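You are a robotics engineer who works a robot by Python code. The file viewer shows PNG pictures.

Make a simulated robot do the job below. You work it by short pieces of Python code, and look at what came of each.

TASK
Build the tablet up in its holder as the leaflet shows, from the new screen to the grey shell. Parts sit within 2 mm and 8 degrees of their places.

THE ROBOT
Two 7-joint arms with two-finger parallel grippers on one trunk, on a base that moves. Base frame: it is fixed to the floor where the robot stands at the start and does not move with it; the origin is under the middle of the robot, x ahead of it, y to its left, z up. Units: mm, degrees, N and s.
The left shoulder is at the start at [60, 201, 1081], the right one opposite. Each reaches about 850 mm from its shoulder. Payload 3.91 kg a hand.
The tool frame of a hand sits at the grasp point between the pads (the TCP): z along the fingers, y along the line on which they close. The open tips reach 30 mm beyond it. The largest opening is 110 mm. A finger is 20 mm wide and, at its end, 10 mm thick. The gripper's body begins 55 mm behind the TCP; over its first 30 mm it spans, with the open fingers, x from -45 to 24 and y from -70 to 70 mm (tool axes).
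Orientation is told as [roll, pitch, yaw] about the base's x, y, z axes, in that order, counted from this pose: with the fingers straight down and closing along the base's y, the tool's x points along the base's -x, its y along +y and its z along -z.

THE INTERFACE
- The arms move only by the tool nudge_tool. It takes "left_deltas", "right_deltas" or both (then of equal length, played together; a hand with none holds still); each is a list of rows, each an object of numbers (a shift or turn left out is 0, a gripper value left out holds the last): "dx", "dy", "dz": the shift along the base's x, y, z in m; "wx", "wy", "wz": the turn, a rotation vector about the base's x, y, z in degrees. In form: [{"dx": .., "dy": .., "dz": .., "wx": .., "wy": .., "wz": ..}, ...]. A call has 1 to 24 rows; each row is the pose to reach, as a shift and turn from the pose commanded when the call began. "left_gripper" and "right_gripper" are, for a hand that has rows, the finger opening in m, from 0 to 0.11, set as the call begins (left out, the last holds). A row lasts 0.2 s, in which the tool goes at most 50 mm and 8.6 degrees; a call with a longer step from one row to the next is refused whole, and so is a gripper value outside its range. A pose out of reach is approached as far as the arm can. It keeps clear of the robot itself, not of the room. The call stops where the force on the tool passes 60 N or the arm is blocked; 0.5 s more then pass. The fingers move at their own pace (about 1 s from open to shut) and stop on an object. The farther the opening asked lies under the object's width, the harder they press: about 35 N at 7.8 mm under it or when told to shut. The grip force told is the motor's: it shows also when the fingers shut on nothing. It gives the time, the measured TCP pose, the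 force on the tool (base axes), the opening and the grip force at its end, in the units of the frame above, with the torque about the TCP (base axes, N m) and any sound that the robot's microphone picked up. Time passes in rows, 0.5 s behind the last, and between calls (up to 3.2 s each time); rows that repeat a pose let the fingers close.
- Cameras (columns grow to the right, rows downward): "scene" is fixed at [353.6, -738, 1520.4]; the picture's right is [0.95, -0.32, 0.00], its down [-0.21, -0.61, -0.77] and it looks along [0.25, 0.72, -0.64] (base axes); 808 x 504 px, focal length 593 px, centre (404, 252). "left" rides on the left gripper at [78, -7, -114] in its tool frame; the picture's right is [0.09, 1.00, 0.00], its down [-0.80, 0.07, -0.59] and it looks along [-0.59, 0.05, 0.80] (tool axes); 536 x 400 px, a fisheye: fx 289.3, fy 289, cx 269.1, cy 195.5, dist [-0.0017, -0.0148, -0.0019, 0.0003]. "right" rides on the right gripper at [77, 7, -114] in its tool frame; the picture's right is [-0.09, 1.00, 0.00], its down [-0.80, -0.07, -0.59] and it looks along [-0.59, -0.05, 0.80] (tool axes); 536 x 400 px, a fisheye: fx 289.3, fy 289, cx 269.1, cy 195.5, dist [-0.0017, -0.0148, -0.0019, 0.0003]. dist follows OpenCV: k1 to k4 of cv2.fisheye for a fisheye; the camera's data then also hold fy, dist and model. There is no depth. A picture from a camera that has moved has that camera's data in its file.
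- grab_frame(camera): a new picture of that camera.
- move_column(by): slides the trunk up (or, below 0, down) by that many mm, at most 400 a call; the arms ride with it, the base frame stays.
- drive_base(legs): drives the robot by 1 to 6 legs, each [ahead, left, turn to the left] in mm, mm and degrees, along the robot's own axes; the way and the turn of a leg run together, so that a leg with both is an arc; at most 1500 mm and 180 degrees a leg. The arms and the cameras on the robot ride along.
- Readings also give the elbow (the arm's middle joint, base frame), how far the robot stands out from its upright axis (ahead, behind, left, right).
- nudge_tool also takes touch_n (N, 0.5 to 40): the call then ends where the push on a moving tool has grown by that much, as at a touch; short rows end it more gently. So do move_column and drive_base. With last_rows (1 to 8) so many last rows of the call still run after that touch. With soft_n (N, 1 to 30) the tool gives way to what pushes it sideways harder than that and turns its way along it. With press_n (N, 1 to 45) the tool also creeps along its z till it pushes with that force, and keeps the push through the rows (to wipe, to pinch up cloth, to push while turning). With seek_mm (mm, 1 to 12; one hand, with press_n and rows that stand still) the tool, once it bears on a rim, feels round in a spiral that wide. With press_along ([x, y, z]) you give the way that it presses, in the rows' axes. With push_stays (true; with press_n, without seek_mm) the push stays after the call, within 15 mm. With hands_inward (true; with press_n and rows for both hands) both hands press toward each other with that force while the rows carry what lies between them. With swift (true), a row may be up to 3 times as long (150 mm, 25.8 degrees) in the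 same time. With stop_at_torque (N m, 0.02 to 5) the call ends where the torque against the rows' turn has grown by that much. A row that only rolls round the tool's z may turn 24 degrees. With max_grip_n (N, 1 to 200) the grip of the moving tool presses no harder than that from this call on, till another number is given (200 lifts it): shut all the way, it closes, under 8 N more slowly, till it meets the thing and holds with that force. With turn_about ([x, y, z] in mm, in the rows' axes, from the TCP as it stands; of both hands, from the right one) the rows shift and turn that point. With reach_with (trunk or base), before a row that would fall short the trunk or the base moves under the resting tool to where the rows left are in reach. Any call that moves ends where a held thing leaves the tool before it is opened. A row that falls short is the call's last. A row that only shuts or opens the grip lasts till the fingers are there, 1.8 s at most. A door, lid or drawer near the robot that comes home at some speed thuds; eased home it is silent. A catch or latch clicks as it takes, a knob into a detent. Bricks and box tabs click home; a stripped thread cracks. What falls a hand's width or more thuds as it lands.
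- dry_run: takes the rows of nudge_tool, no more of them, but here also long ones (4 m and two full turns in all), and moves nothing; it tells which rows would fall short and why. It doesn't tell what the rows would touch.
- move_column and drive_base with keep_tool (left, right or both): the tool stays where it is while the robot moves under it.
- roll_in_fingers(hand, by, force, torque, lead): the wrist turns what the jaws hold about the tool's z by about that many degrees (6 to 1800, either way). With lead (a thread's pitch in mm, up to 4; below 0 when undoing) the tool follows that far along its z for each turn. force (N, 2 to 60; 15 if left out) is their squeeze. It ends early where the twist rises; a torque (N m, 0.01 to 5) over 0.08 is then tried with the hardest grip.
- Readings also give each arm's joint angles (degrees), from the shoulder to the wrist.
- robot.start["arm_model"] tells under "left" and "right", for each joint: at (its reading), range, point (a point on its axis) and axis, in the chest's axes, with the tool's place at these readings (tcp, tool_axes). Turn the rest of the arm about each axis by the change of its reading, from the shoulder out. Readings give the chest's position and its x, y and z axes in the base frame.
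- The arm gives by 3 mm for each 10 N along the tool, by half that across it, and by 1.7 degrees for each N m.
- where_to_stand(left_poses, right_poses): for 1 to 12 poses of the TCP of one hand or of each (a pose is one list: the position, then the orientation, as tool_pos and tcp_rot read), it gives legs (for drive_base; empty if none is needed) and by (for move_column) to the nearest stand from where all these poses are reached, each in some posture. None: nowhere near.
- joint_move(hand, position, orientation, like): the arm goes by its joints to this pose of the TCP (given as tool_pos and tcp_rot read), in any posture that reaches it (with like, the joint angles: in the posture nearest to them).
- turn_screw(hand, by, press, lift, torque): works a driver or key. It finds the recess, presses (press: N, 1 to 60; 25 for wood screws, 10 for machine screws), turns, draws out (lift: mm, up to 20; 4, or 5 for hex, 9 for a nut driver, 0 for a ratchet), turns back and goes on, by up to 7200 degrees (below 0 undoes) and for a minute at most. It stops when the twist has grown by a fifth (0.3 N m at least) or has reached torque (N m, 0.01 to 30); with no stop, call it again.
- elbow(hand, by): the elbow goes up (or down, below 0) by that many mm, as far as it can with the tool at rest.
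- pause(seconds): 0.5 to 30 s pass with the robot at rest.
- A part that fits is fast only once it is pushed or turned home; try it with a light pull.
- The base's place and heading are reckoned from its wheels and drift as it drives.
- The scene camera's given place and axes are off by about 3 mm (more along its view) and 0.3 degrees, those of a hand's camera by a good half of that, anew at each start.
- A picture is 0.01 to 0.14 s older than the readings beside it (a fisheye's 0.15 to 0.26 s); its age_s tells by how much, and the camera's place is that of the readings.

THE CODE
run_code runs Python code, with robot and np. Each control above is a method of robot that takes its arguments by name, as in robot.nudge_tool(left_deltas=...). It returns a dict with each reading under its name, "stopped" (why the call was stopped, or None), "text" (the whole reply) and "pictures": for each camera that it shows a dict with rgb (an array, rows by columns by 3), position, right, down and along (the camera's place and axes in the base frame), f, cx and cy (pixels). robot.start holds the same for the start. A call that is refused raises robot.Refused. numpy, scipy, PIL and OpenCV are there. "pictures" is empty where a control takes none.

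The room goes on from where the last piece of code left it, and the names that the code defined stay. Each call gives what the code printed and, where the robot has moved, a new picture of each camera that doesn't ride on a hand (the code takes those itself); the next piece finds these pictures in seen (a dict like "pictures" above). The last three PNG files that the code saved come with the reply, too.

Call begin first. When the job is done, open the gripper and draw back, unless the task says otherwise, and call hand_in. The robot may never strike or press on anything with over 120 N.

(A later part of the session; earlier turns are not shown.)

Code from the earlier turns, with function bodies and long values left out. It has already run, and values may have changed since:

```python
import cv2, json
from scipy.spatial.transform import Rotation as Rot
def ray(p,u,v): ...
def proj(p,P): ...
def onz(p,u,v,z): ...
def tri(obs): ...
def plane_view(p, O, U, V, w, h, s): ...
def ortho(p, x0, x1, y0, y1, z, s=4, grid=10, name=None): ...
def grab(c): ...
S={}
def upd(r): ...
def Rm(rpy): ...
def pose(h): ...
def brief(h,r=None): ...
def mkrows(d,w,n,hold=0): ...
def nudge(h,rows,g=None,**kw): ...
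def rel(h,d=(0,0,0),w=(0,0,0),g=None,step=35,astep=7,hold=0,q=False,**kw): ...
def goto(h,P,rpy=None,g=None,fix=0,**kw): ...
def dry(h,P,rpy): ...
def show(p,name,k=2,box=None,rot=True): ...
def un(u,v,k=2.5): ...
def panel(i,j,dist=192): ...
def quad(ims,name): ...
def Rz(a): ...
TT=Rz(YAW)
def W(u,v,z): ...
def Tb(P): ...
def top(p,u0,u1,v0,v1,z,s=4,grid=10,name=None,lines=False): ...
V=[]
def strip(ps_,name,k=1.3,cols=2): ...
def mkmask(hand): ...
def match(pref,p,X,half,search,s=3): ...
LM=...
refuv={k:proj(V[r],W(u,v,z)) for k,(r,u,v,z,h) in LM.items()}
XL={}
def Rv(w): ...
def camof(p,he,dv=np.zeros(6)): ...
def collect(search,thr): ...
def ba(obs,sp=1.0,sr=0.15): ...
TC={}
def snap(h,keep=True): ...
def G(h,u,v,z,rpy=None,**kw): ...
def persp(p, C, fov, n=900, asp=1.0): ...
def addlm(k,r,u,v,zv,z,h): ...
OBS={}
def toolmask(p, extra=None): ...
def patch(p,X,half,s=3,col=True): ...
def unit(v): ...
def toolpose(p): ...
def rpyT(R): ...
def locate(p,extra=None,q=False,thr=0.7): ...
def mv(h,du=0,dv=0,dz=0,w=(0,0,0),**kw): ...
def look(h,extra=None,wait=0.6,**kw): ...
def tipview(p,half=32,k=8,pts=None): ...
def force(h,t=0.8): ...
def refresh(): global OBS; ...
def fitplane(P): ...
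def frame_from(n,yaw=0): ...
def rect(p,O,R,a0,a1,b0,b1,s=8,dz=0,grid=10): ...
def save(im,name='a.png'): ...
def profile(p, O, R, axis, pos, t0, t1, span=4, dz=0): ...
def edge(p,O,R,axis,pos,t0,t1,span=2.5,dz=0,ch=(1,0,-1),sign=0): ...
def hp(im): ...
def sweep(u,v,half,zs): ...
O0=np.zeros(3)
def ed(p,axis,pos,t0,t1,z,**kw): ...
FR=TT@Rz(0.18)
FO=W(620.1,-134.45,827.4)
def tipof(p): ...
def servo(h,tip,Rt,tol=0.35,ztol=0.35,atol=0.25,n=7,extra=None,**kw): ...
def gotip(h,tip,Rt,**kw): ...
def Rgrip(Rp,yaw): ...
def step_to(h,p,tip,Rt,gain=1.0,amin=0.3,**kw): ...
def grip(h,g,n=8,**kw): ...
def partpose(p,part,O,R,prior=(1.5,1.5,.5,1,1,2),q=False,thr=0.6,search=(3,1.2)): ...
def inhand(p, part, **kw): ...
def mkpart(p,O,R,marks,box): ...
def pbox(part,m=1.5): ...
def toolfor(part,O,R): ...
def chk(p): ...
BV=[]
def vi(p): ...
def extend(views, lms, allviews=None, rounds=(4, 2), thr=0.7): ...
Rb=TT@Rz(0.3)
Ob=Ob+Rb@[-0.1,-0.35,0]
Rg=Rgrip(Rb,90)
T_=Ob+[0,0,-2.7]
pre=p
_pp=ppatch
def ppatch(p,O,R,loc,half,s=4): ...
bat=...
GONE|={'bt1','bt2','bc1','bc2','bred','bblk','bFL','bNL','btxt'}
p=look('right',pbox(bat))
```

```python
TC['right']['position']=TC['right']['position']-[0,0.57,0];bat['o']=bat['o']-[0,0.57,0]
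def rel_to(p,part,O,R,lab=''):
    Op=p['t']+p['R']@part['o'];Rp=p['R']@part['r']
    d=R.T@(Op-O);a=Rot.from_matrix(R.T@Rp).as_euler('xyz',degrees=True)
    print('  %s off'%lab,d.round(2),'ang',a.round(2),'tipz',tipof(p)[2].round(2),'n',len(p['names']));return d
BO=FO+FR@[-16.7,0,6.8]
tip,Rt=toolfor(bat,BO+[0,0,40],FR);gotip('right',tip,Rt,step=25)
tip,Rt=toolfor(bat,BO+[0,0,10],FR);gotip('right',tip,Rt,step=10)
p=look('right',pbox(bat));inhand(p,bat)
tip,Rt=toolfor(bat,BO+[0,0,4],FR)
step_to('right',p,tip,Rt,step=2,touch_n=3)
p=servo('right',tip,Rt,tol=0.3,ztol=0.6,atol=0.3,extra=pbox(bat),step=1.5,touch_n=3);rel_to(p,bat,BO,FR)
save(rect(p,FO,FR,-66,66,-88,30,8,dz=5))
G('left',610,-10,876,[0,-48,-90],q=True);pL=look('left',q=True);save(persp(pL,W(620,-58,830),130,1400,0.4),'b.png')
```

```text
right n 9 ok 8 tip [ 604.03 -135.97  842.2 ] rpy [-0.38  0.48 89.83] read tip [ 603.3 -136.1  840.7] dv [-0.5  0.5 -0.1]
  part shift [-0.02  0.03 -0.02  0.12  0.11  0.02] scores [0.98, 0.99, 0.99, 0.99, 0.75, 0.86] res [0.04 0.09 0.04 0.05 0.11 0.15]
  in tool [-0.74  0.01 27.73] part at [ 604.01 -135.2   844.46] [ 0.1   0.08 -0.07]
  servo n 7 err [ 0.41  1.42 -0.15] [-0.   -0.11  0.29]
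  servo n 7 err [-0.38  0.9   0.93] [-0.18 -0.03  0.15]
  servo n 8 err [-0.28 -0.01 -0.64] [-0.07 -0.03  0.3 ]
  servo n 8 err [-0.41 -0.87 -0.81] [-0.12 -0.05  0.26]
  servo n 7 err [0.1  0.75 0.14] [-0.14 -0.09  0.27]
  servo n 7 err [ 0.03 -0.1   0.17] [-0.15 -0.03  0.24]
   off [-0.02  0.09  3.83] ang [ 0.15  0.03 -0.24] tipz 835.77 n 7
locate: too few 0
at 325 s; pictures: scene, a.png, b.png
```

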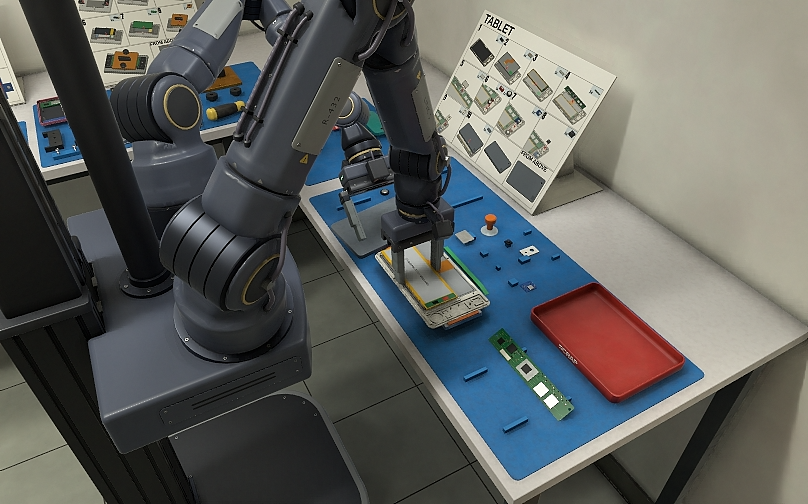

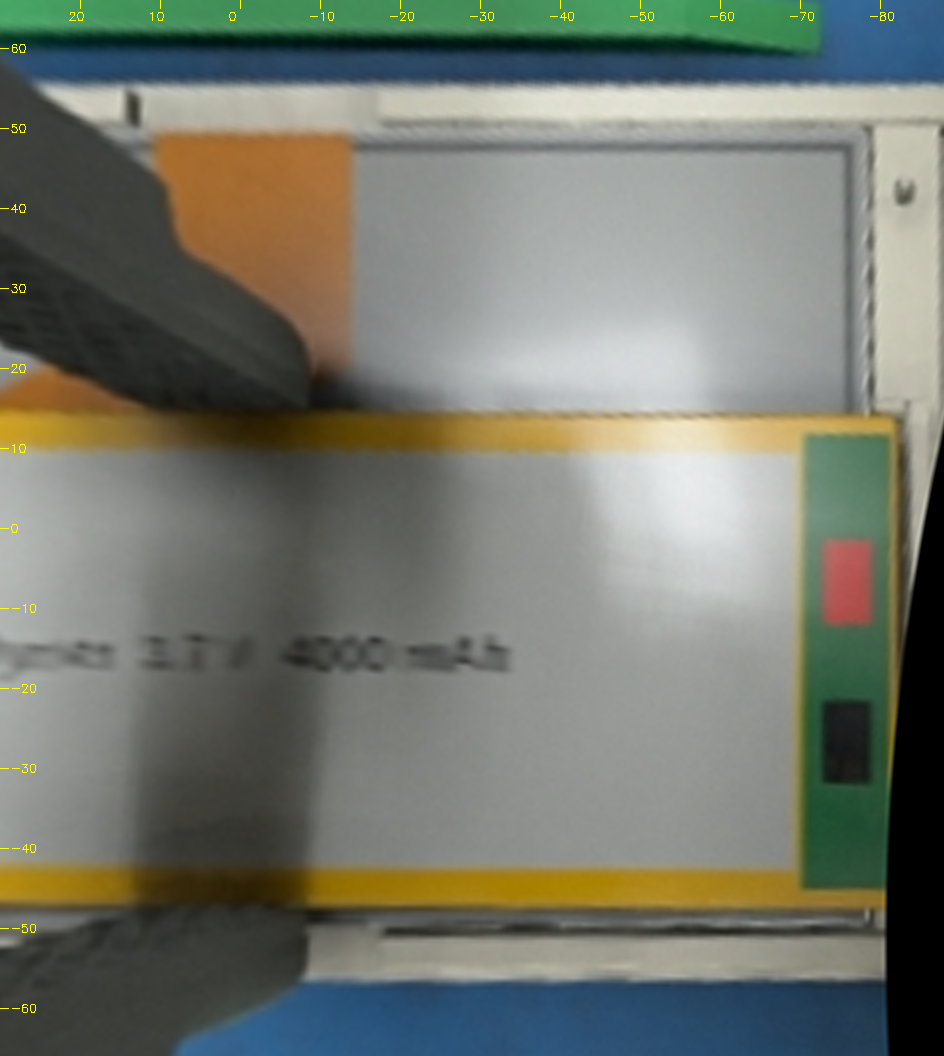

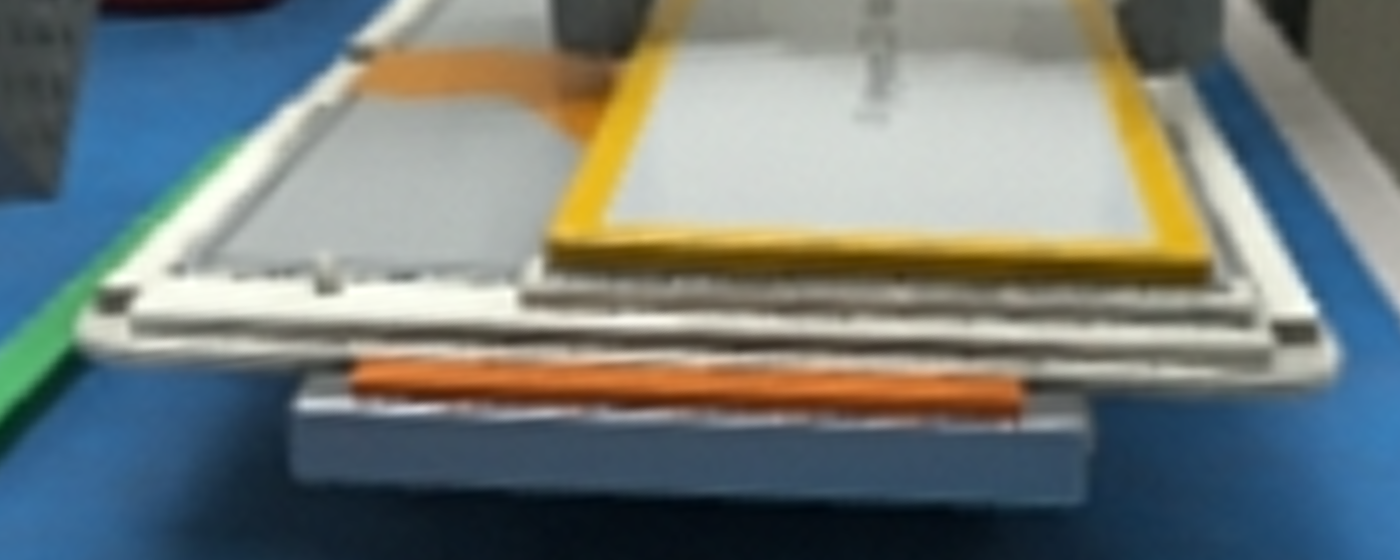

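```python
def lower(h,part,O,R,steps,fmax=3.5,extra=None):
    for dz in steps:
        p=look(h,pbox(part),q=True);d=rel_to(p,part,O,R);f=force(h,0.5)
        if f[2]>fmax: return p
        c=R@[-d[0],-d[1],0]*0.6 if np.abs(d[:2]).max()>0.3 else np.zeros(3)
        r=rel(h,c+[0,0,-dz],step=0.6,q=True,touch_n=8)
    p=look(h,pbox(part),q=True);rel_to(p,part,O,R);force(h,0.5);return p
p=lower('right',bat,BO,FR,[1.8,1.5,1.2,1.0])
inhand(p,dict(bat))
pL=look('left',q=True);save(persp(pL,W(620,-58,830),130,1400,0.4),'b.png')
```

```text
off [-0.02  0.01  3.83] ang [ 0.16  0.03 -0.24] tipz 835.77 n 7
   F(table) [ 0.8 -0.2 -1. ] T [ 0.04  0.03 -0.01] open 59.4 grip 16.0
   off [0.51 1.   2.47] ang [ 0.48  0.13 -0.14] tipz 834.4 n 7
   F(table) [-1.  -0.4  0.9] T [0.14 0.02 0.11] open 59.4 grip 16.1
   off [-0.35 -0.21  2.39] ang [ 0.34  0.12 -0.22] tipz 834.33 n 7
   F(table) [-1.3  0.7  1.2] T [0.13 0.03 0.09] open 59.4 grip 16.0
right pos [618.1, -37.1, 863.6] rot [-0.2, 0.5, 99.5] F [-0.7, 0.4, -0.4] T [0.01, 0.02, 0.11] open 59.4 grip 16.5 stop stopped in row 3 (right hand): the force on the tool changed by as much as was asked; the commanded pose now lies on the row's line, as far along as the tool got
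   ! heard: snap
   off [-0.03 -1.13  1.36] ang [0.09 0.3  0.07] tipz 833.3 n 7
   F(table) [-0.6 -0.1 -1.4] T [0.   0.03 0.06] open 59.4 grip 16.2
   off [-0.34 -0.44  1.51] ang [ 0.04  0.27 -0.08] tipz 833.45 n 7
   F(table) [-0.6 -1.7  2.3] T [-0.01  0.04  0.  ] open 59.4 grip 15.9
  part shift [-0.01  0.01  0.18  0.33  0.32  0.08] scores [0.97, 0.99, 0.99, 0.99, 0.81, 0.86] res [0.04 0.13 0.01 0.08 0.15 0.18]
  in tool [-0.75  0.03 27.56] part at [ 603.04 -134.94  835.89] [0.37 0.59 0.17]
locate: too few 0
at 335 s; pictures: scene, b.png
```

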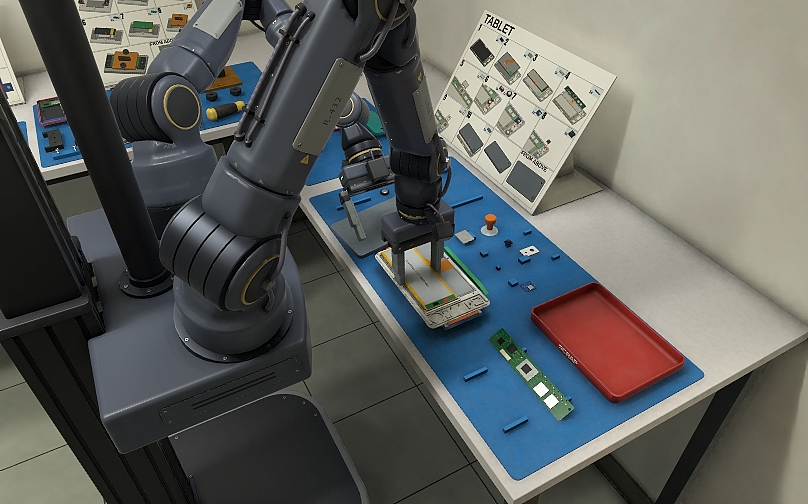

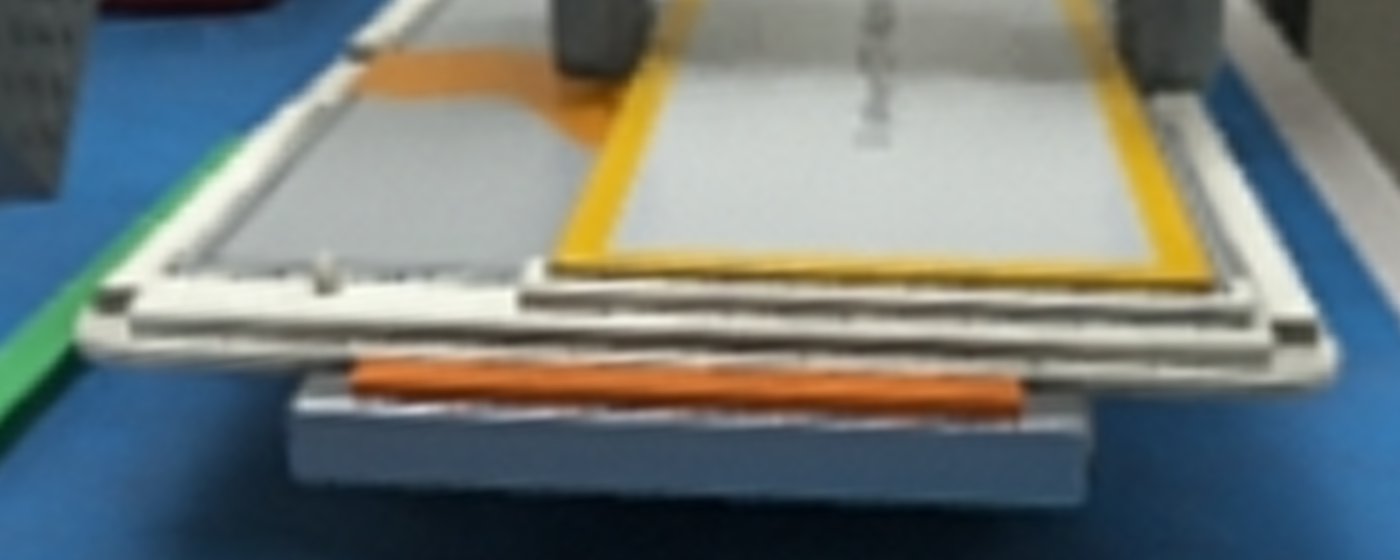

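```python
def upd(r):
    S.update({k:v for k,v in r.items() if k not in('pictures',)})
    for l in r['text'].split('\n'):
        if any(w in l.lower() for w in('heard','out of reach','left the')): print('   !!',l)
    return r
def brief(h,r=None):
    r=r or S
    print(h,'F',Tb(r[h+'_wrist_force']).round(1),'open',r[h+'_opening'],'grip',r[h+'_finger_force'],'stop',(r.get('stopped') or '')[:90])
mv('right',0,0,-1.2,step=0.5);force('right');p=look('right',pbox(bat),q=True);rel_to(p,bat,BO,FR);inhand(p,dict(bat))
for i in range(3):
    mv('right',0,0,1.2,step=0.5);f=force('right');p=look('right',pbox(bat),q=True);rel_to(p,bat,BO,FR)
    if f[2]<-3: break
inhand(p,dict(bat))
```

```text
F(table) [ 2.4 -2.4  4.7] T [-0.01  0.02  0.01] open 59.4 grip 16.5
   off [-0.58 -0.32  1.5 ] ang [ 0.04  0.2  -0.12] tipz 833.44 n 7
  part shift [0.01 0.   0.18 0.33 0.33 0.07] scores [0.97, 0.99, 0.99, 0.99, 0.79, 0.86] res [0.03 0.13 0.01 0.07 0.14 0.19]
  in tool [-0.75  0.01 27.56] part at [ 602.83 -134.82  835.88] [0.36 0.53 0.14]
   F(table) [ 2.3 -1.3  1.8] T [0.02 0.01 0.02] open 59.4 grip 16.2
   off [-0.73 -0.33  1.53] ang [ 0.04  0.24 -0.07] tipz 833.47 n 7
   F(table) [ 0.1 -0.3 -0.6] T [-0.02  0.01  0.03] open 59.4 grip 16.7
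   off [-0.3  -0.79  1.77] ang [ 0.03  0.3  -0.12] tipz 833.71 n 7
   F(table) [-0.3 -0.4  0.4] T [0.   0.02 0.01] open 59.4 grip 15.9
   off [ 0.37 -0.5   2.91] ang [ 0.09  0.2  -0.07] tipz 834.85 n 7
  part shift [-0.02  0.    0.18  0.33  0.24  0.08] scores [0.98, 0.99, 0.99, 0.99, 0.81, 0.86] res [0.03 0.12 0.01 0.06 0.15 0.2 ]
  in tool [-0.75  0.03 27.55] part at [ 603.75 -135.    837.29] [0.43 0.43 0.18]
at 344 s; pictures: scene
```

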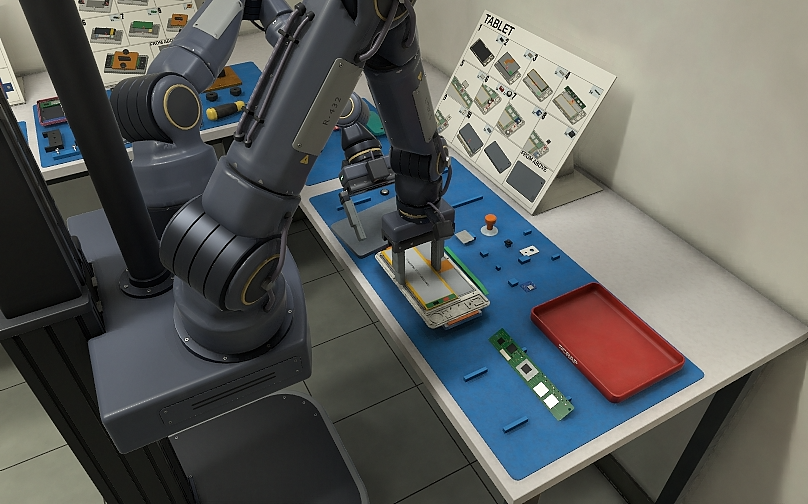

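```python
inhand(p,bat,q=True)
BO=FO+FR@[-16.7,0,8.4]
p=lower('right',bat,BO,FR,[1.2,1.2,1.2,1.2,1.2],fmax=9)
for i in range(5):
    mv('right',0,0,1.2,step=0.5);f=force('right');p=look('right',pbox(bat),q=True);d=rel_to(p,bat,BO,FR)
    if f[2]<-3 or d[2]>0.4: break
```

```text
off [ 0.35 -0.49  1.49] ang [0.43 0.43 0.  ] tipz 834.85 n 7
   F(table) [ 0.2 -0.4 -0.7] T [ 0.02 -0.01  0.  ] open 59.4 grip 16.4
   off [-0.35 -0.52 -0.16] ang [0.26 0.43 0.01] tipz 833.2 n 7
   F(table) [-0.3 -0.6 -0.1] T [-0.06 -0.04  0.01] open 59.4 grip 15.9
   off [-0.46 -0.46 -0.24] ang [0.22 0.42 0.02] tipz 833.12 n 7
   F(table) [-0.1 -2.   2.7] T [-0.08 -0.04  0.04] open 59.4 grip 16.1
right F [ 0.  -2.4 -1.1] open 59.4 grip 16.5 stop stopped in row 3 (right hand): the force on the tool changed by as much as was asked; the 
   off [-0.42 -0.41 -0.12] ang [0.19 0.47 0.11] tipz 833.25 n 7
   F(table) [ 0.2 -2.4 -1.6] T [-0.03 -0.01  0.04] open 59.4 grip 16.6
   off [-0.29 -0.41 -0.27] ang [0.16 0.46 0.14] tipz 833.09 n 7
   F(table) [-2.4 -1.3  4.4] T [-0.1  -0.02  0.06] open 59.4 grip 16.1
   off [-0.01 -0.35 -0.33] ang [0.23 0.45 0.16] tipz 833.03 n 7
   F(table) [-1.1 -5.6  8.2] T [-0.09 -0.03  0.11] open 59.4 grip 16.2
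   F(table) [-1.  -5.4  7.8] T [-0.11 -0.03  0.09] open 59.4 grip 16.1
   off [ 0.04 -0.37 -0.31] ang [0.22 0.45 0.18] tipz 833.05 n 7
   F(table) [-0.3 -3.9  3. ] T [-0.04 -0.07  0.11] open 59.4 grip 15.7
   off [ 0.04 -0.36 -0.28] ang [0.22 0.47 0.17] tipz 833.08 n 7
   F(table) [ 0.  -4.1 -0.3] T [-0.1   0.01  0.12] open 59.4 grip 16.0
   off [ 0.   -0.35 -0.19] ang [0.21 0.54 0.15] tipz 833.17 n 7
   F(table) [ 0.8 -4.  -1.5] T [-0.14 -0.05  0.06] open 59.4 grip 15.6
   off [-0.84 -0.31  0.86] ang [0.12 0.45 0.11] tipz 834.23 n 7
at 364 s; pictures: scene
```

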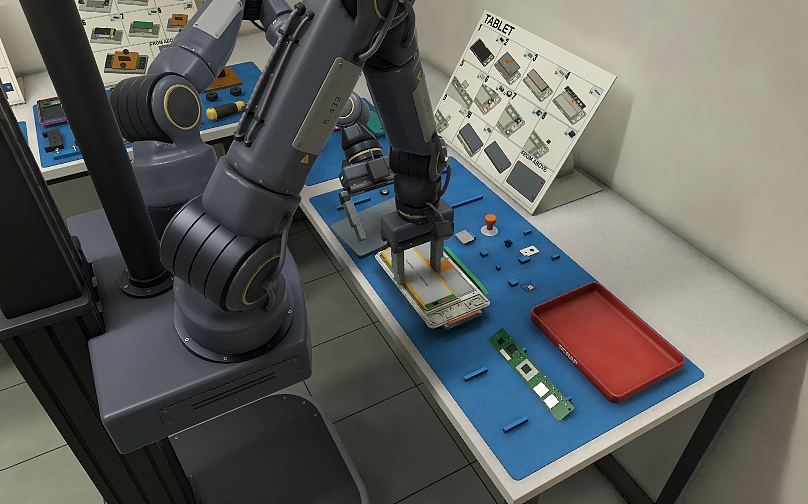

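```python
mv('right',0.5,-0.8,-0.9,step=0.5);force('right');p=look('right',pbox(bat),q=True);d=rel_to(p,bat,BO,FR)
if d[2]>0.3:
    mv('right',0,0,-0.7,step=0.5);force('right');p=look('right',pbox(bat),q=True);d=rel_to(p,bat,BO,FR)
grip('right',66,n=5)
mv('right',0,0,20,step=5)
G('right',610,-185,878,[0,0,90],g=110,q=True)
p=look('right');O,R=partpose(p,bat,BO,FR,prior=(1.5,1.5,1.5,1,1,2));print((FR.T@(O-BO)).round(2),Rot.from_matrix(FR.T@R).as_euler('xyz',degrees=True).round(2))
save(rect(p,FO,FR,-66,66,-120,20,8,dz=6.5))
pL=look('left',q=True)
G('right',610,-205,890,[0,-25,90],q=True)
G('right',610,-180,876,[0,-48,90],q=True);p=look('right')
save(np.vstack([persp(p,W(620,-212,830),130,1400,0.35),persp(pL,W(620,-58,830),130,1400,0.35)]),'b.png')
```

```text
F(table) [-0.6  0.3 -0.1] T [ 0.03 -0.    0.03] open 59.4 grip 16.4
   off [0.24 0.08 0.77] ang [0.5  0.4  0.03] tipz 834.13 n 7
   F(table) [-1.8 -2.   1.5] T [0.1  0.01 0.04] open 59.4 grip 16.1
   off [0.25 0.21 0.73] ang [0.53 0.53 0.05] tipz 834.09 n 7
right F [-0.4  0.3 -0.5] open 66.6 grip 0.0 stop 
right n 11 ok 11 tip [ 608.2  -186.29  849.68] rpy [ 0.19  0.33 89.68] read tip [ 608.  -186.5  850.4] dv [ 0.5 -0.4  0.3]
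  part shift [ 0.17 -0.1  -0.75  0.68  0.44  0.06] scores [0.89, 0.98, 0.95, 0.97, 0.3, 0.88] res [0.19 0.03 0.21 0.02 0.03]
[ 0.17 -0.1  -0.75] [0.68 0.44 0.06]
locate: too few 0
right n 4 ok 4 tip [ 610.16 -155.71  854.79] rpy [ -0.3  -47.95  89.99] read tip [ 609.9 -155.9  855.3] dv [ 0.3  0.1 -1.6]
at 376 s; pictures: scene, a.png, b.png
```

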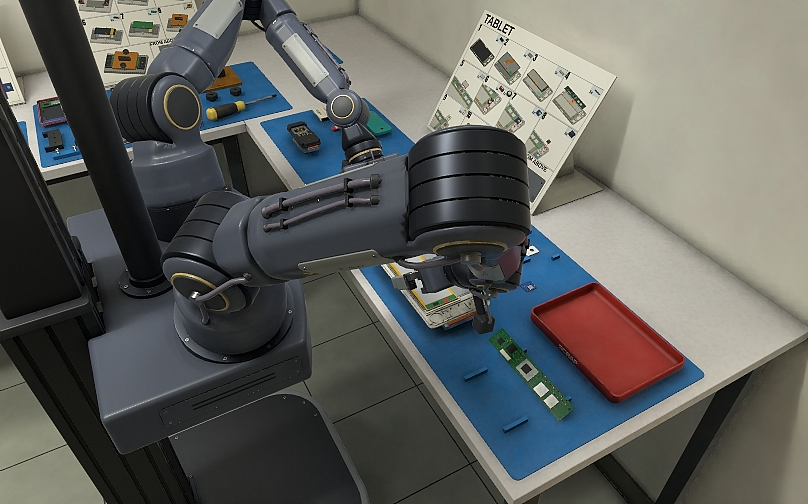

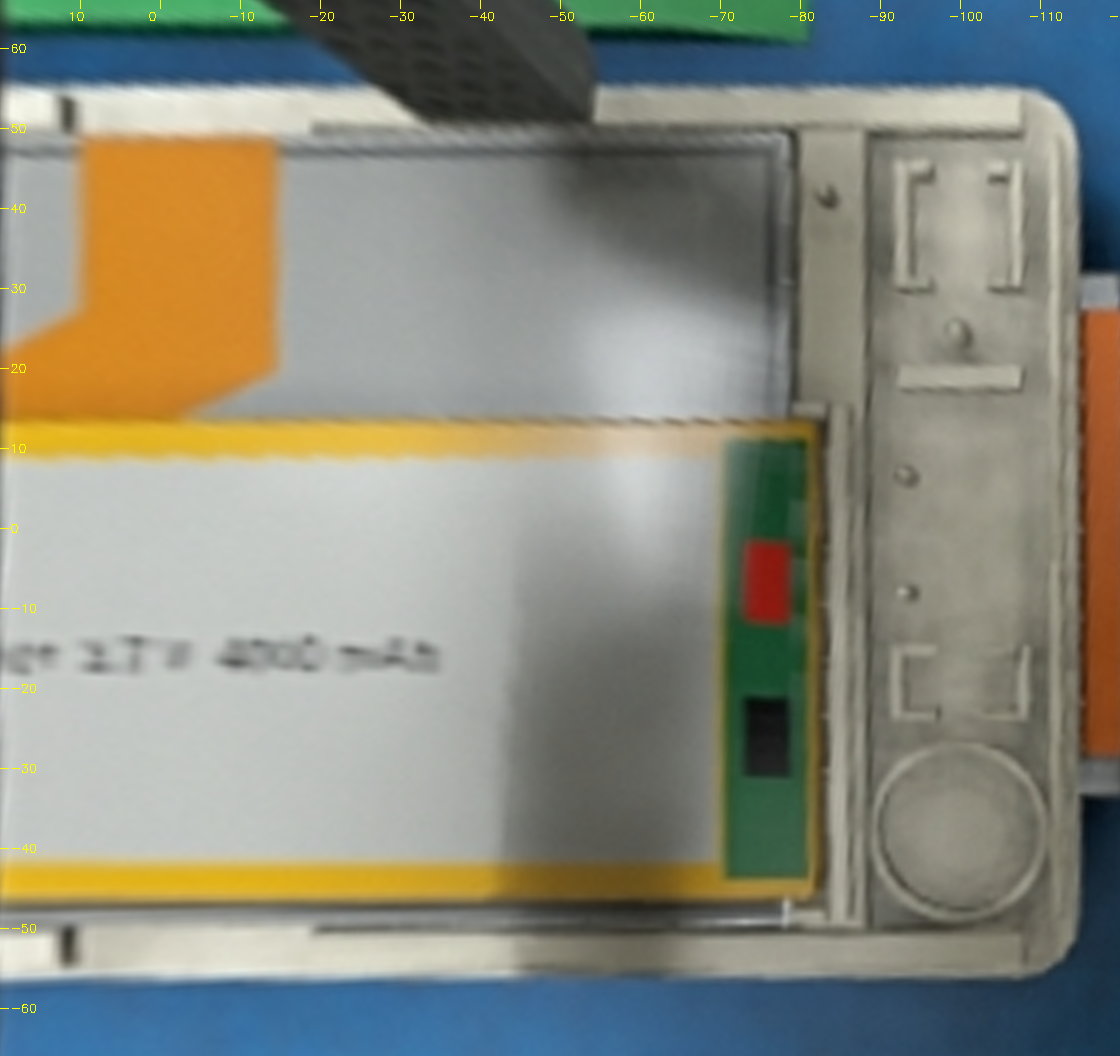

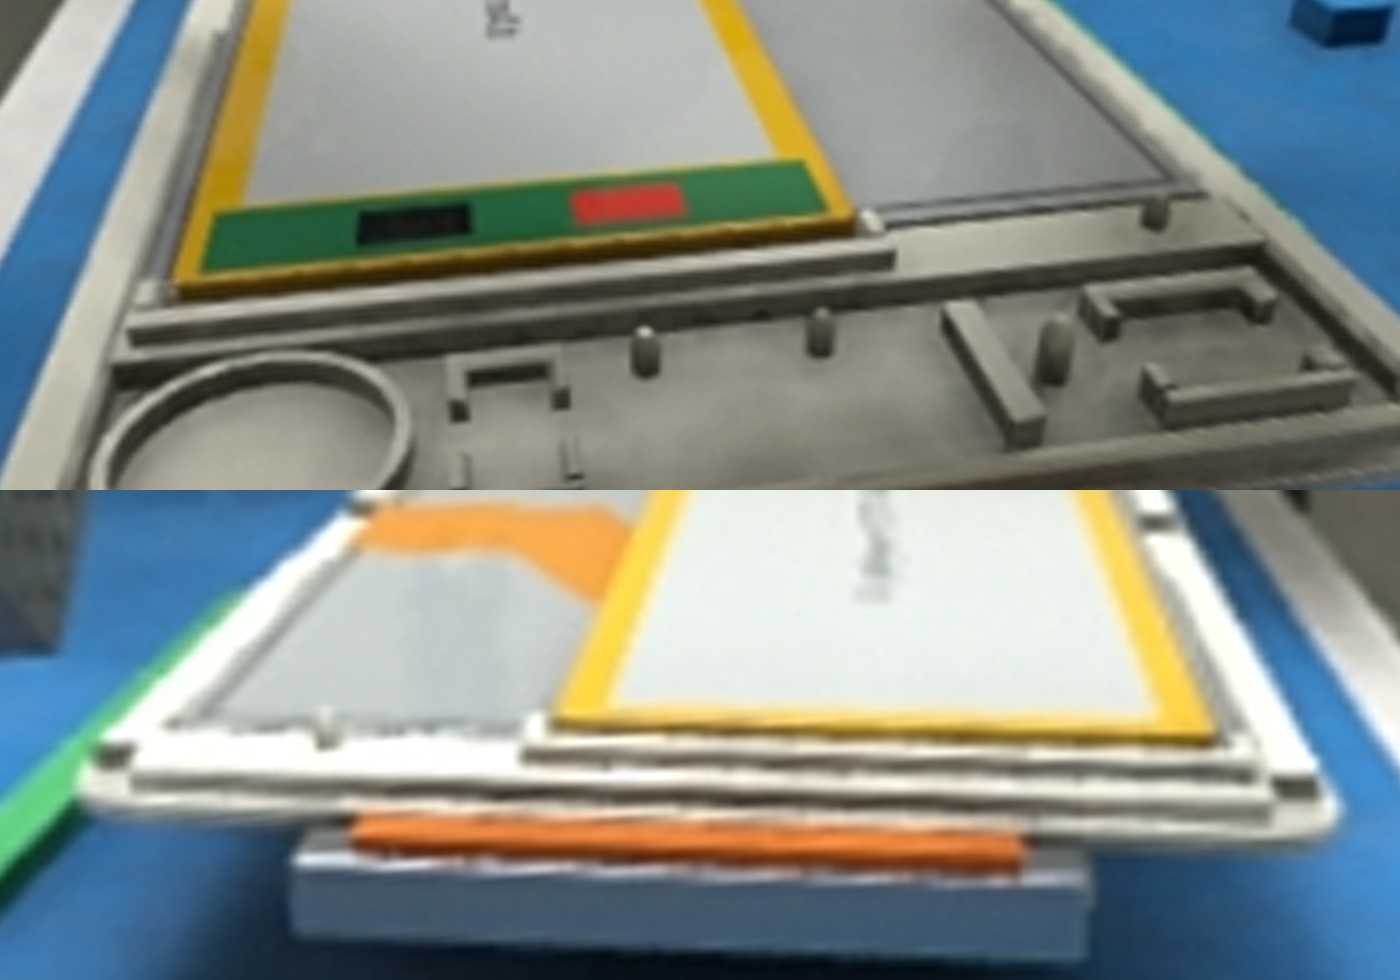

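```python
G('left',620,90,920,[0,-30,-90],q=True)
G('right',620,-190,895,[0,-20,90],q=True)
def FP(a,b,z): 
    P=FO+FR@[a,b,0];P[2]=z;return P
def press(h,P,R,F=12,above=4,extra=None):
    gotip(h,P+[0,0,above+8],R,step=20)
    p=servo(h,P+[0,0,above],R,tol=1.0,ztol=1.0,atol=0.6,n=3,extra=extra,step=3,touch_n=3)
    f0=force(h,0.5)
    mv(h,0,0,-above-3,step=0.6,touch_n=3)
    for i in range(8):
        mv(h,0,0,-1.2,step=0.6);f=force(h,0.5);p=look(h,extra,wait=0,q=True);print('     tip',(FR.T@(tipof(p)-FO))[:2].round(2),tipof(p)[2].round(2),len(p['names']))
        if f[2]-f0[2]>F: break
    mv(h,0,0,20,step=4)
    return p
Rg=Rgrip(FR,90)
gotip('right',FP(33,-35,860),Rg,g=0,max_grip_n=10)
press('right',FP(33,-35,831.3),Rg)
press('right',FP(-17,-5,835.5),Rg,F=10);
```

```text
servo n 11 err [-0.42 -1.4  -8.57] [0.48 0.07 0.18]
right F [-0.2 -0.9  2.1] open 30.1 grip 0.4 stop stopped in row 3 (right hand): the force on the tool changed by as much as was asked; the 
right n 12 ok 9 tip [ 653.01 -169.8   836.05] rpy [-0.15 -0.04 90.06] read tip [ 653.1 -170.2  836.1] dv [-0.7 -0.9  0.1]
   F(table) [ 0.5  0.4 -0.3] T [ 0.02 -0.01  0.  ] open 0.0 grip 0.0
right F [ 0.5 -0.1  0.9] open 0.0 grip 0.2 stop stopped in row 11 (right hand): the force on the tool changed by as much as was asked; the
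   F(table) [-1.7 -0.2  4.7] T [0.01 0.02 0.01] open 0.0 grip 0.0
     tip [ 32.58 -33.66] 832.02 11
   F(table) [-0.5  1.5  6.7] T [0.01 0.03 0.03] open 0.0 grip 0.1
     tip [ 32.57 -33.65] 831.94 11
   F(table) [-0.8  1.4  9.9] T [0.04 0.08 0.  ] open 0.0 grip 0.0
     tip [ 32.59 -33.66] 831.91 11
   F(table) [-1.8  2.4 12.3] T [0.02 0.02 0.02] open 0.0 grip 0.0
     tip [ 32.56 -33.69] 831.94 11
  servo n 11 err [ 1.85  0.65 -9.24] [0.08 0.03 0.11]
  servo n 11 err [-1.87  0.07  1.5 ] [0.09 0.   0.06]
  servo n 10 err [ 0.5  -1.02 -0.24] [0.11 0.01 0.09]
   F(table) [ 0.3 -0.6  0.4] T [-0.02 -0.03 -0.01] open 0.0 grip 0.0
right F [-0.4 -1.1 -0.9] open 0.0 grip 0.2 stop stopped in row 10 (right hand): the force on the tool changed by as much as was asked; the
   F(table) [-1.7 -0.   4.2] T [0.02 0.05 0.03] open 0.0 grip 0.1
     tip [-18.06  -4.25] 835.37 9
   F(table) [-0.6  1.3  9.8] T [ 0.02  0.05 -0.01] open 0.0 grip 0.0
     tip [-18.05  -4.29] 835.26 9
   F(table) [-0.5  0.7 12.4] T [-0.04 -0.01  0.02] open 0.0 grip 0.1
     tip [-18.04  -4.3 ] 835.13 9
at 407 s; pictures: scene
```

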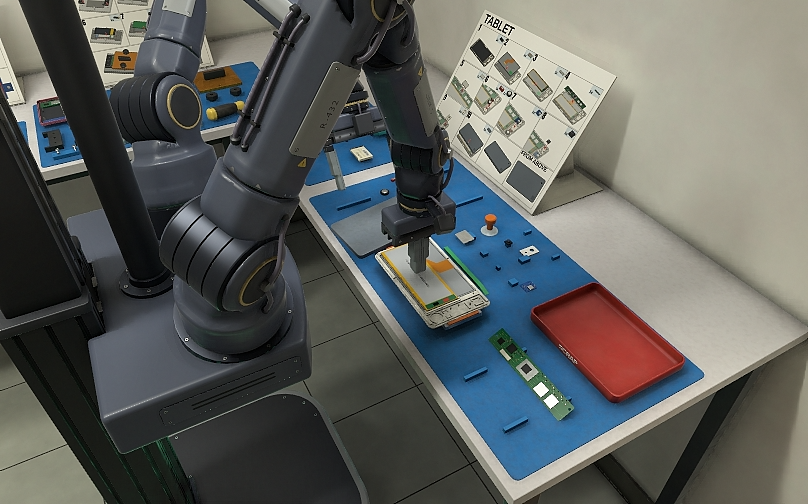

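```python
GONE|={'n2','ledgeL','ledgeR'}
def linefit(views,u0,z0,v0,v1,ch,sign,span=2.5):
    A=[];b=[]
    for p in views:
        try: u=edge(p,O0,TT,0,u0,v0,v1,span,dz=z0,ch=ch,sign=sign)
        except Exception: continue
        c=Tb(p['position']);k=(u-c[0])/(z0-c[2]);print('   cam u %.0f slope %.2f edge %.2f'%(c[0],k,u))
        A.append([1,-k]);b.append(u)
    x=np.linalg.lstsq(np.array(A),np.array(b),rcond=None)[0];return x[0].round(2),(z0+x[1]).round(2)
gb=(0,1,-1)
for rng,vs in (((-455,-448),[BV[1],BV[2],BV[4],V[17],V[29]]),((-320,-305),[BV[0],BV[5],V[17],V[19],V[29],V[30]])):
    print('near',linefit(vs,643.5,803,*rng,gb,1));print('far',linefit(vs,672,813,*rng,gb,-1))
```

```text
cam u 601 slope -0.23 edge 643.98
   cam u 609 slope -0.20 edge 644.09
   cam u 564 slope -0.43 edge 644.10
   cam u 561 slope -0.35 edge 644.28
   cam u 619 slope -0.10 edge 641.44
near (np.float64(641.82), np.float64(809.75))
   cam u 601 slope -0.41 edge 672.19
   cam u 609 slope -0.37 edge 672.00
   cam u 564 slope -0.61 edge 672.64
   cam u 561 slope -0.49 edge 672.28
   cam u 619 slope -0.24 edge 671.13
far (np.float64(670.42), np.float64(816.84))
   cam u 593 slope -0.27 edge 643.46
   cam u 564 slope -0.42 edge 643.10
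   cam u 561 slope -0.34 edge 643.14
   cam u 635 slope -0.04 edge 643.80
   cam u 619 slope -0.11 edge 643.39
   cam u 556 slope -0.42 edge 643.19
near (np.float64(643.73), np.float64(801.56))
   cam u 593 slope -0.44 edge 671.45
   cam u 564 slope -0.61 edge 671.78
   cam u 561 slope -0.48 edge 671.70
   cam u 635 slope -0.17 edge 671.02
   cam u 619 slope -0.24 edge 670.98
   cam u 556 slope -0.58 edge 671.44
far (np.float64(670.69), np.float64(814.68))
at 407 s; pictures: none, as the robot has not moved
```

```python
Rg=TT@Rm([0,0,90.1])
gotip('right',W(640,-250,865),Rg,g=42,max_grip_n=200)
gotip('right',W(657.3,-377,835),Rg,step=25)
p=look('right');print(p['names'])
extend([ (V.append(p),p)[1] ],{'rb1':(p,606,-345,809.8,809.8,4),'rb2':(p,606,-440,809.8,809.8,4)},allviews=[]) if False else None
show(p,'a.png',2.5,(0,0,536,240));save(top(p,540,700,-470,-300,809.8,7),'b.png');pq=p
```

```text
right n 5 ok 5 tip [ 657.38 -375.1   836.88] rpy [-0.06  0.04 90.11] read tip [ 657.1 -375.3  836.8] dv [0.8 0.6 0.1]
['cpu', 'w2', 'conn2', 'smd2', 'blkR']
at 410 s; pictures: scene, a.png, b.png
```

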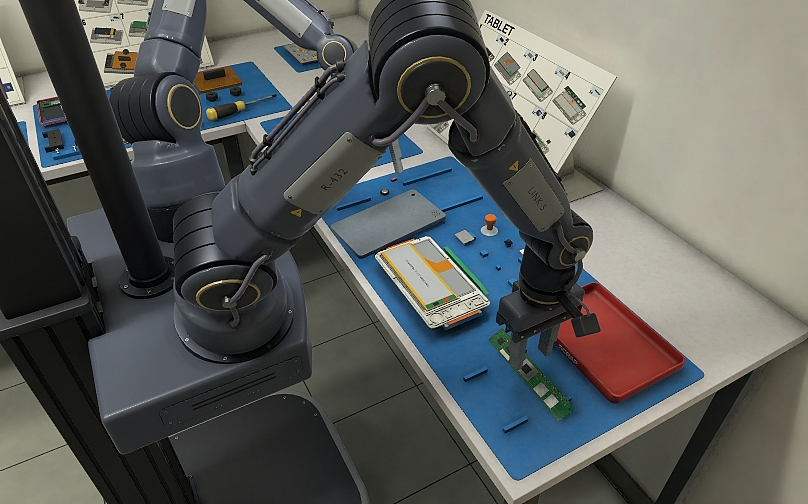

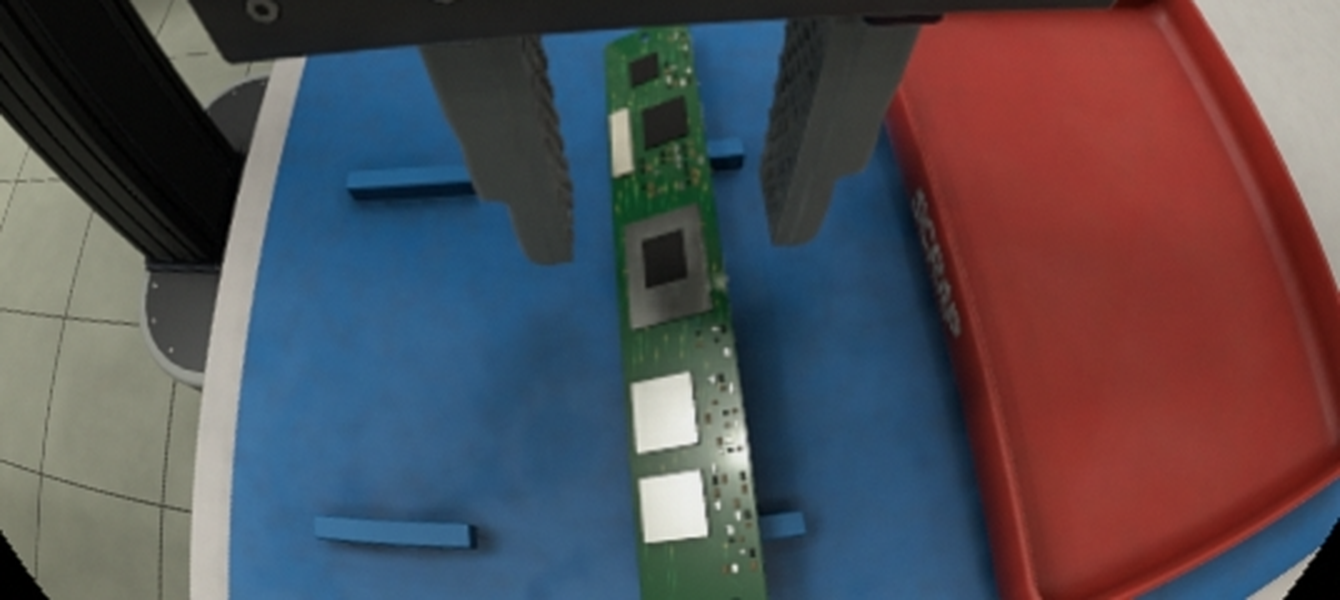

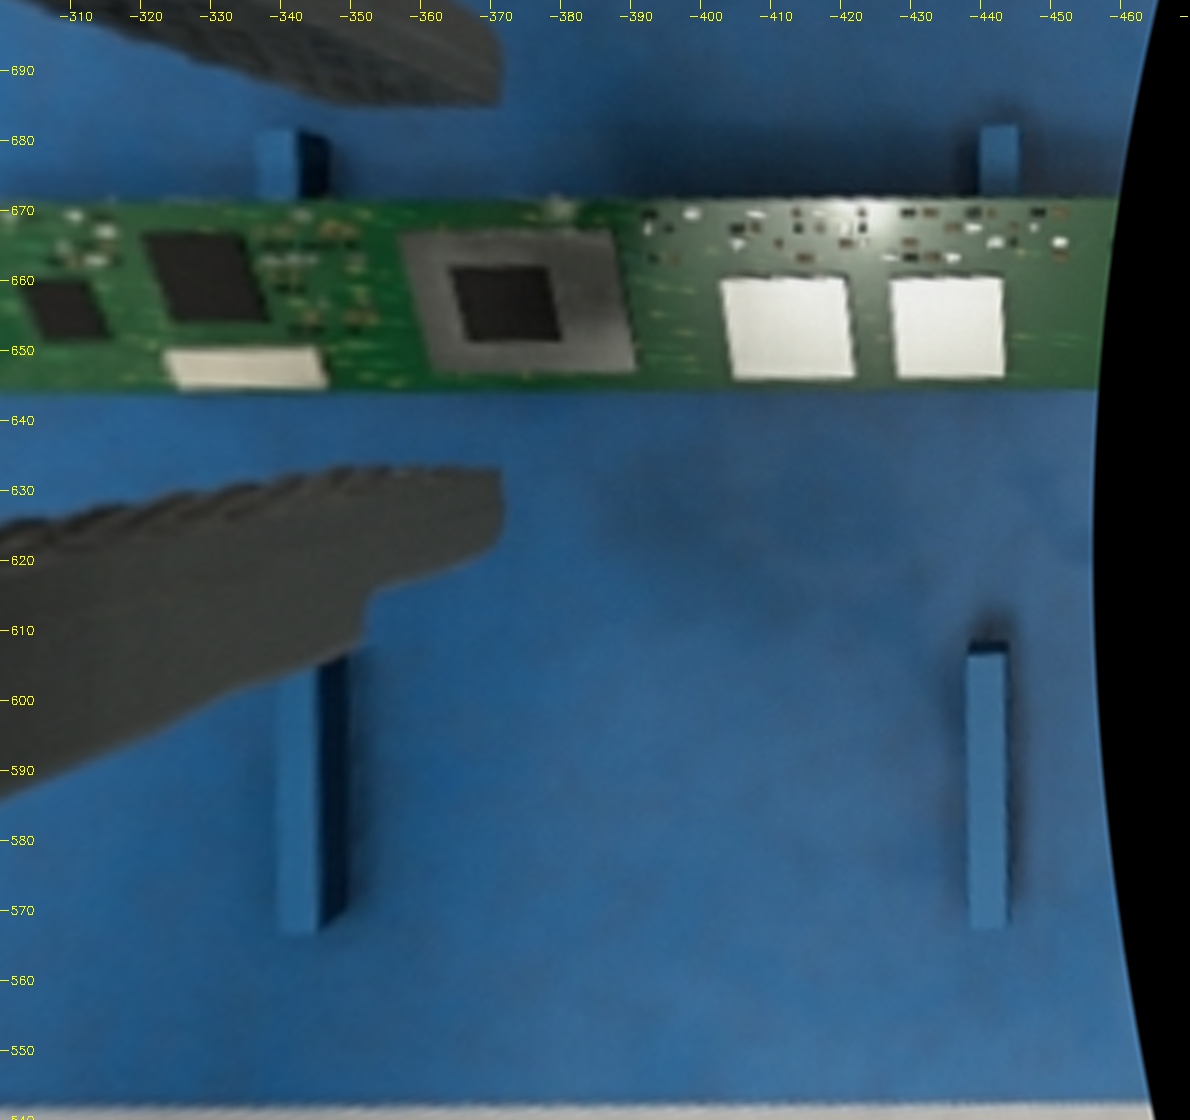

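```python
def fixlm(k,p,u,v,z,h):
    if not any(q is p for q in V): V.append(p)
    i=vi(p);X=W(u,v,z);uv=proj(p,X);LM[k]=(i,u,v,z,h);refuv[k]=uv;XL[k]=X;OBS[k]=[(i,uv),(i,uv)];GONE.discard(k)
fixlm('rbRf',pq,605,-441,809.8,5);fixlm('rbRn',pq,569,-441,809.8,5);fixlm('rbLn',pq,568,-342.5,809.8,5);fixlm('blkR2',pq,681,-442.7,809.8,3.5)
T_=W(657.3,-377,806)
step_to('right',p,T_,Rg,step=6,touch_n=4)
p=servo('right',T_,Rg,tol=0.6,ztol=1,atol=0.3,step=1.5,touch_n=4,n=4)
def touchdown(h,dz,F=2.0,extra=None,q=False):
    f0=force(h,0.5) 
    mv(h,0,0,-dz,step=0.5,touch_n=2.5)
    for i in range(6):
        f=force(h,0.5)
        if f[2]-f0[2]>F: break
        mv(h,0,0,-0.7,step=0.5)
    return look(h,extra,wait=0,q=q)
p=touchdown('right',7);print(p['names']);show(p,'a.png',2.5,(0,0,536,240))
GONE|={'chip1','chip2','cpu','conn','conn2','w1','w2','holeR','holeL','smd','smd2','smd3','bdNR','blkR','blkL'}
grip('right',20,n=14,max_grip_n=7);force('right')
p=look('right');show(p,'b.png',2.5,(0,0,536,240))
```

```text
servo n 7 err [-1.91 -0.39  1.05] [0.05 0.18 0.04]
  servo n 7 err [-0.32 -0.75  0.47] [0.12 0.05 0.03]
  servo n 7 err [ 0.19 -0.24 -0.06] [-0.02  0.18  0.04]
   F(table) [-0.2  0.5 -0.2] T [ 0.02  0.03 -0.02] open 42.1 grip 0.0
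right F [-0.  -0.2 -0.8] open 42.1 grip 0.1 stop stopped in row 12 (right hand): the force on the tool changed by as much as was asked; the
   F(table) [ 0.2 -0.4  0.7] T [ 0.03 -0.04 -0.02] open 41.8 grip 0.0
   F(table) [1.1 0.5 1.6] T [ 0.03  0.01 -0.01] open 41.8 grip 0.0
   F(table) [-1.2 -2.1  5.8] T [-0.01  0.04 -0.01] open 42.0 grip 0.1
right n 6 ok 5 tip [ 657.34 -377.37  802.53] rpy [-0.08  0.18 90.05] read tip [ 657.3 -378.3  801.6] dv [1.9 0.4 0.5]
['cpu', 'w2', 'blkR', 'rbRf', 'rbRn', 'blkR2']
right F [-1.4  0.2  4.5] open 26.1 grip 5.6 stop 
   F(table) [0.8 0.3 5.6] T [ 0.03 -0.05 -0.01] open 26.1 grip 4.2
right n 3 ok 3 tip [ 657.89 -376.51  802.22] rpy [ 0.09  0.33 90.07] read tip [ 656.9 -376.7  801.9] dv [0.8 0.6 0.2]
at 427 s; pictures: scene, a.png, b.png
```

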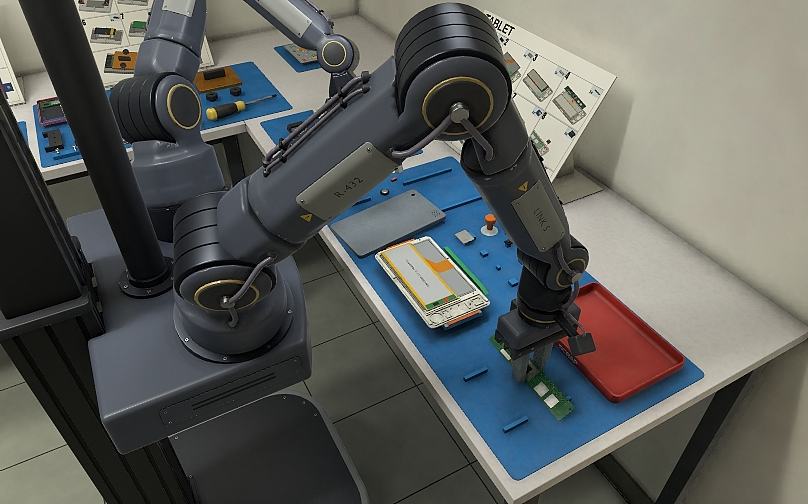

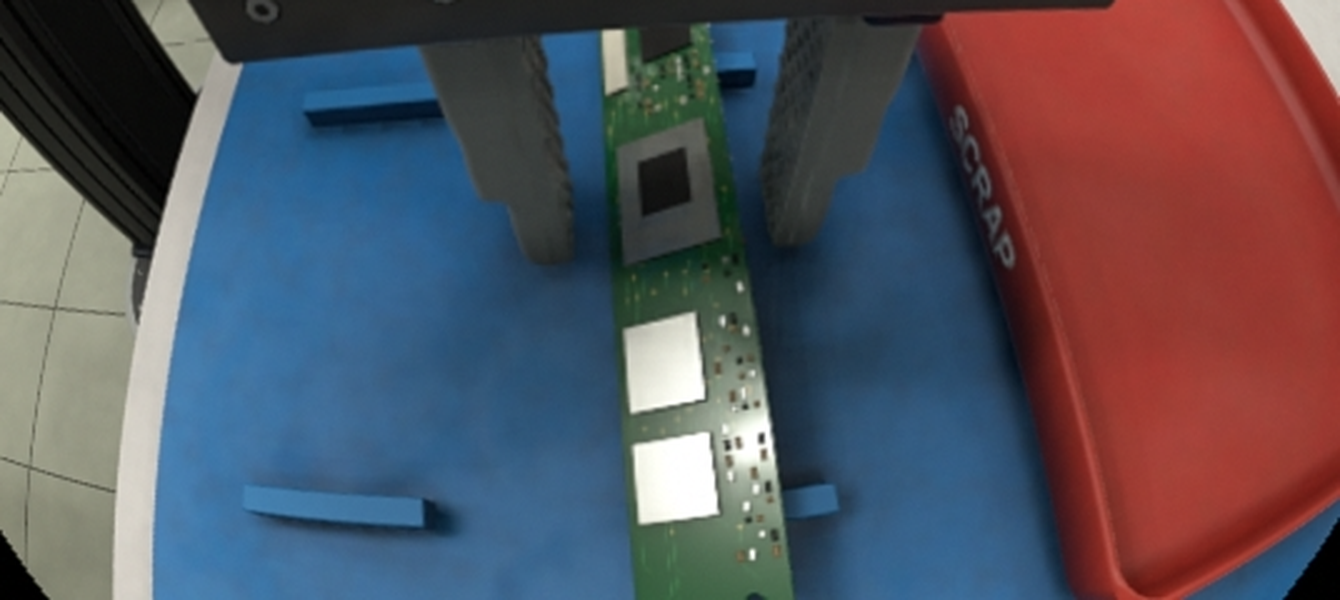

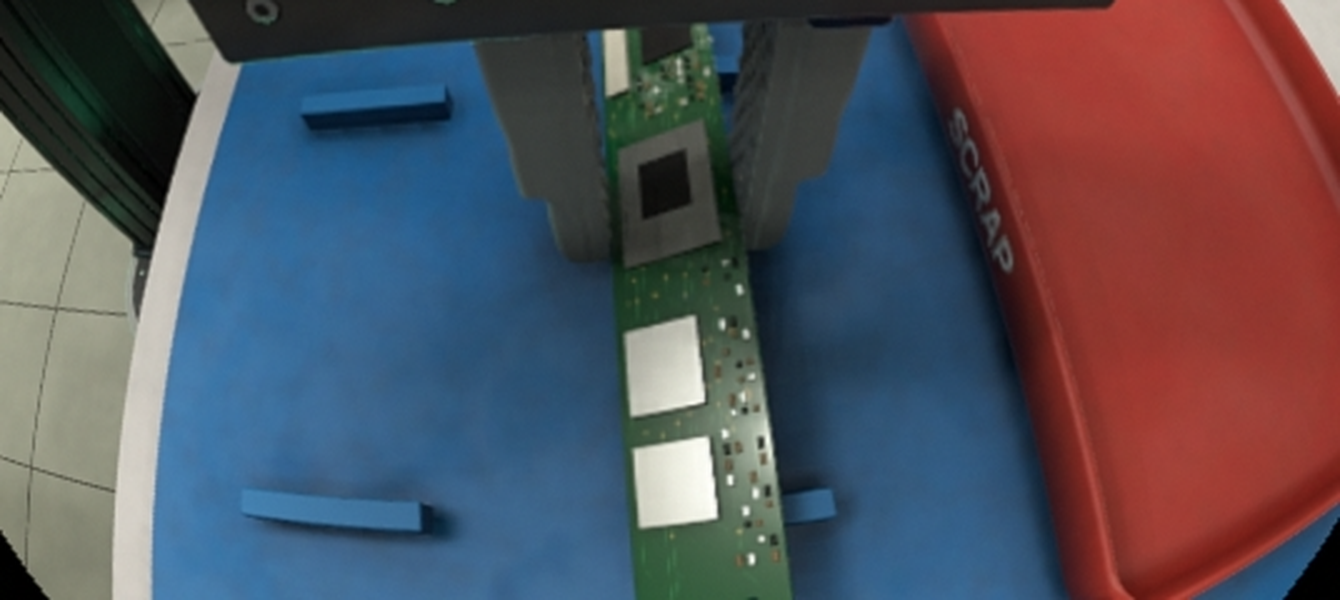

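```python
pa0=p
mv('right',0,0,6,step=1);force('right')
p=look('right');show(p,'b.png',2.5,(0,0,536,240))
```

```text
!! stopped in row 5 (right hand): the held thing left the tool; the commanded pose is now the measured one
right F [-0.6  1.7  2.7] open 23.6 grip 8.9 stop stopped in row 5 (right hand): the held thing left the tool; the commanded pose is now the
   F(table) [ 0.1 -0.9  1.2] T [0.03 0.01 0.01] open 23.7 grip 6.2
right n 4 ok 4 tip [ 658.   -376.38  804.81] rpy [ 0.36  0.24 90.13] read tip [ 656.8 -378.4  804.5] dv [-0.1  1.1  0.2]
at 430 s; pictures: scene, b.png
```

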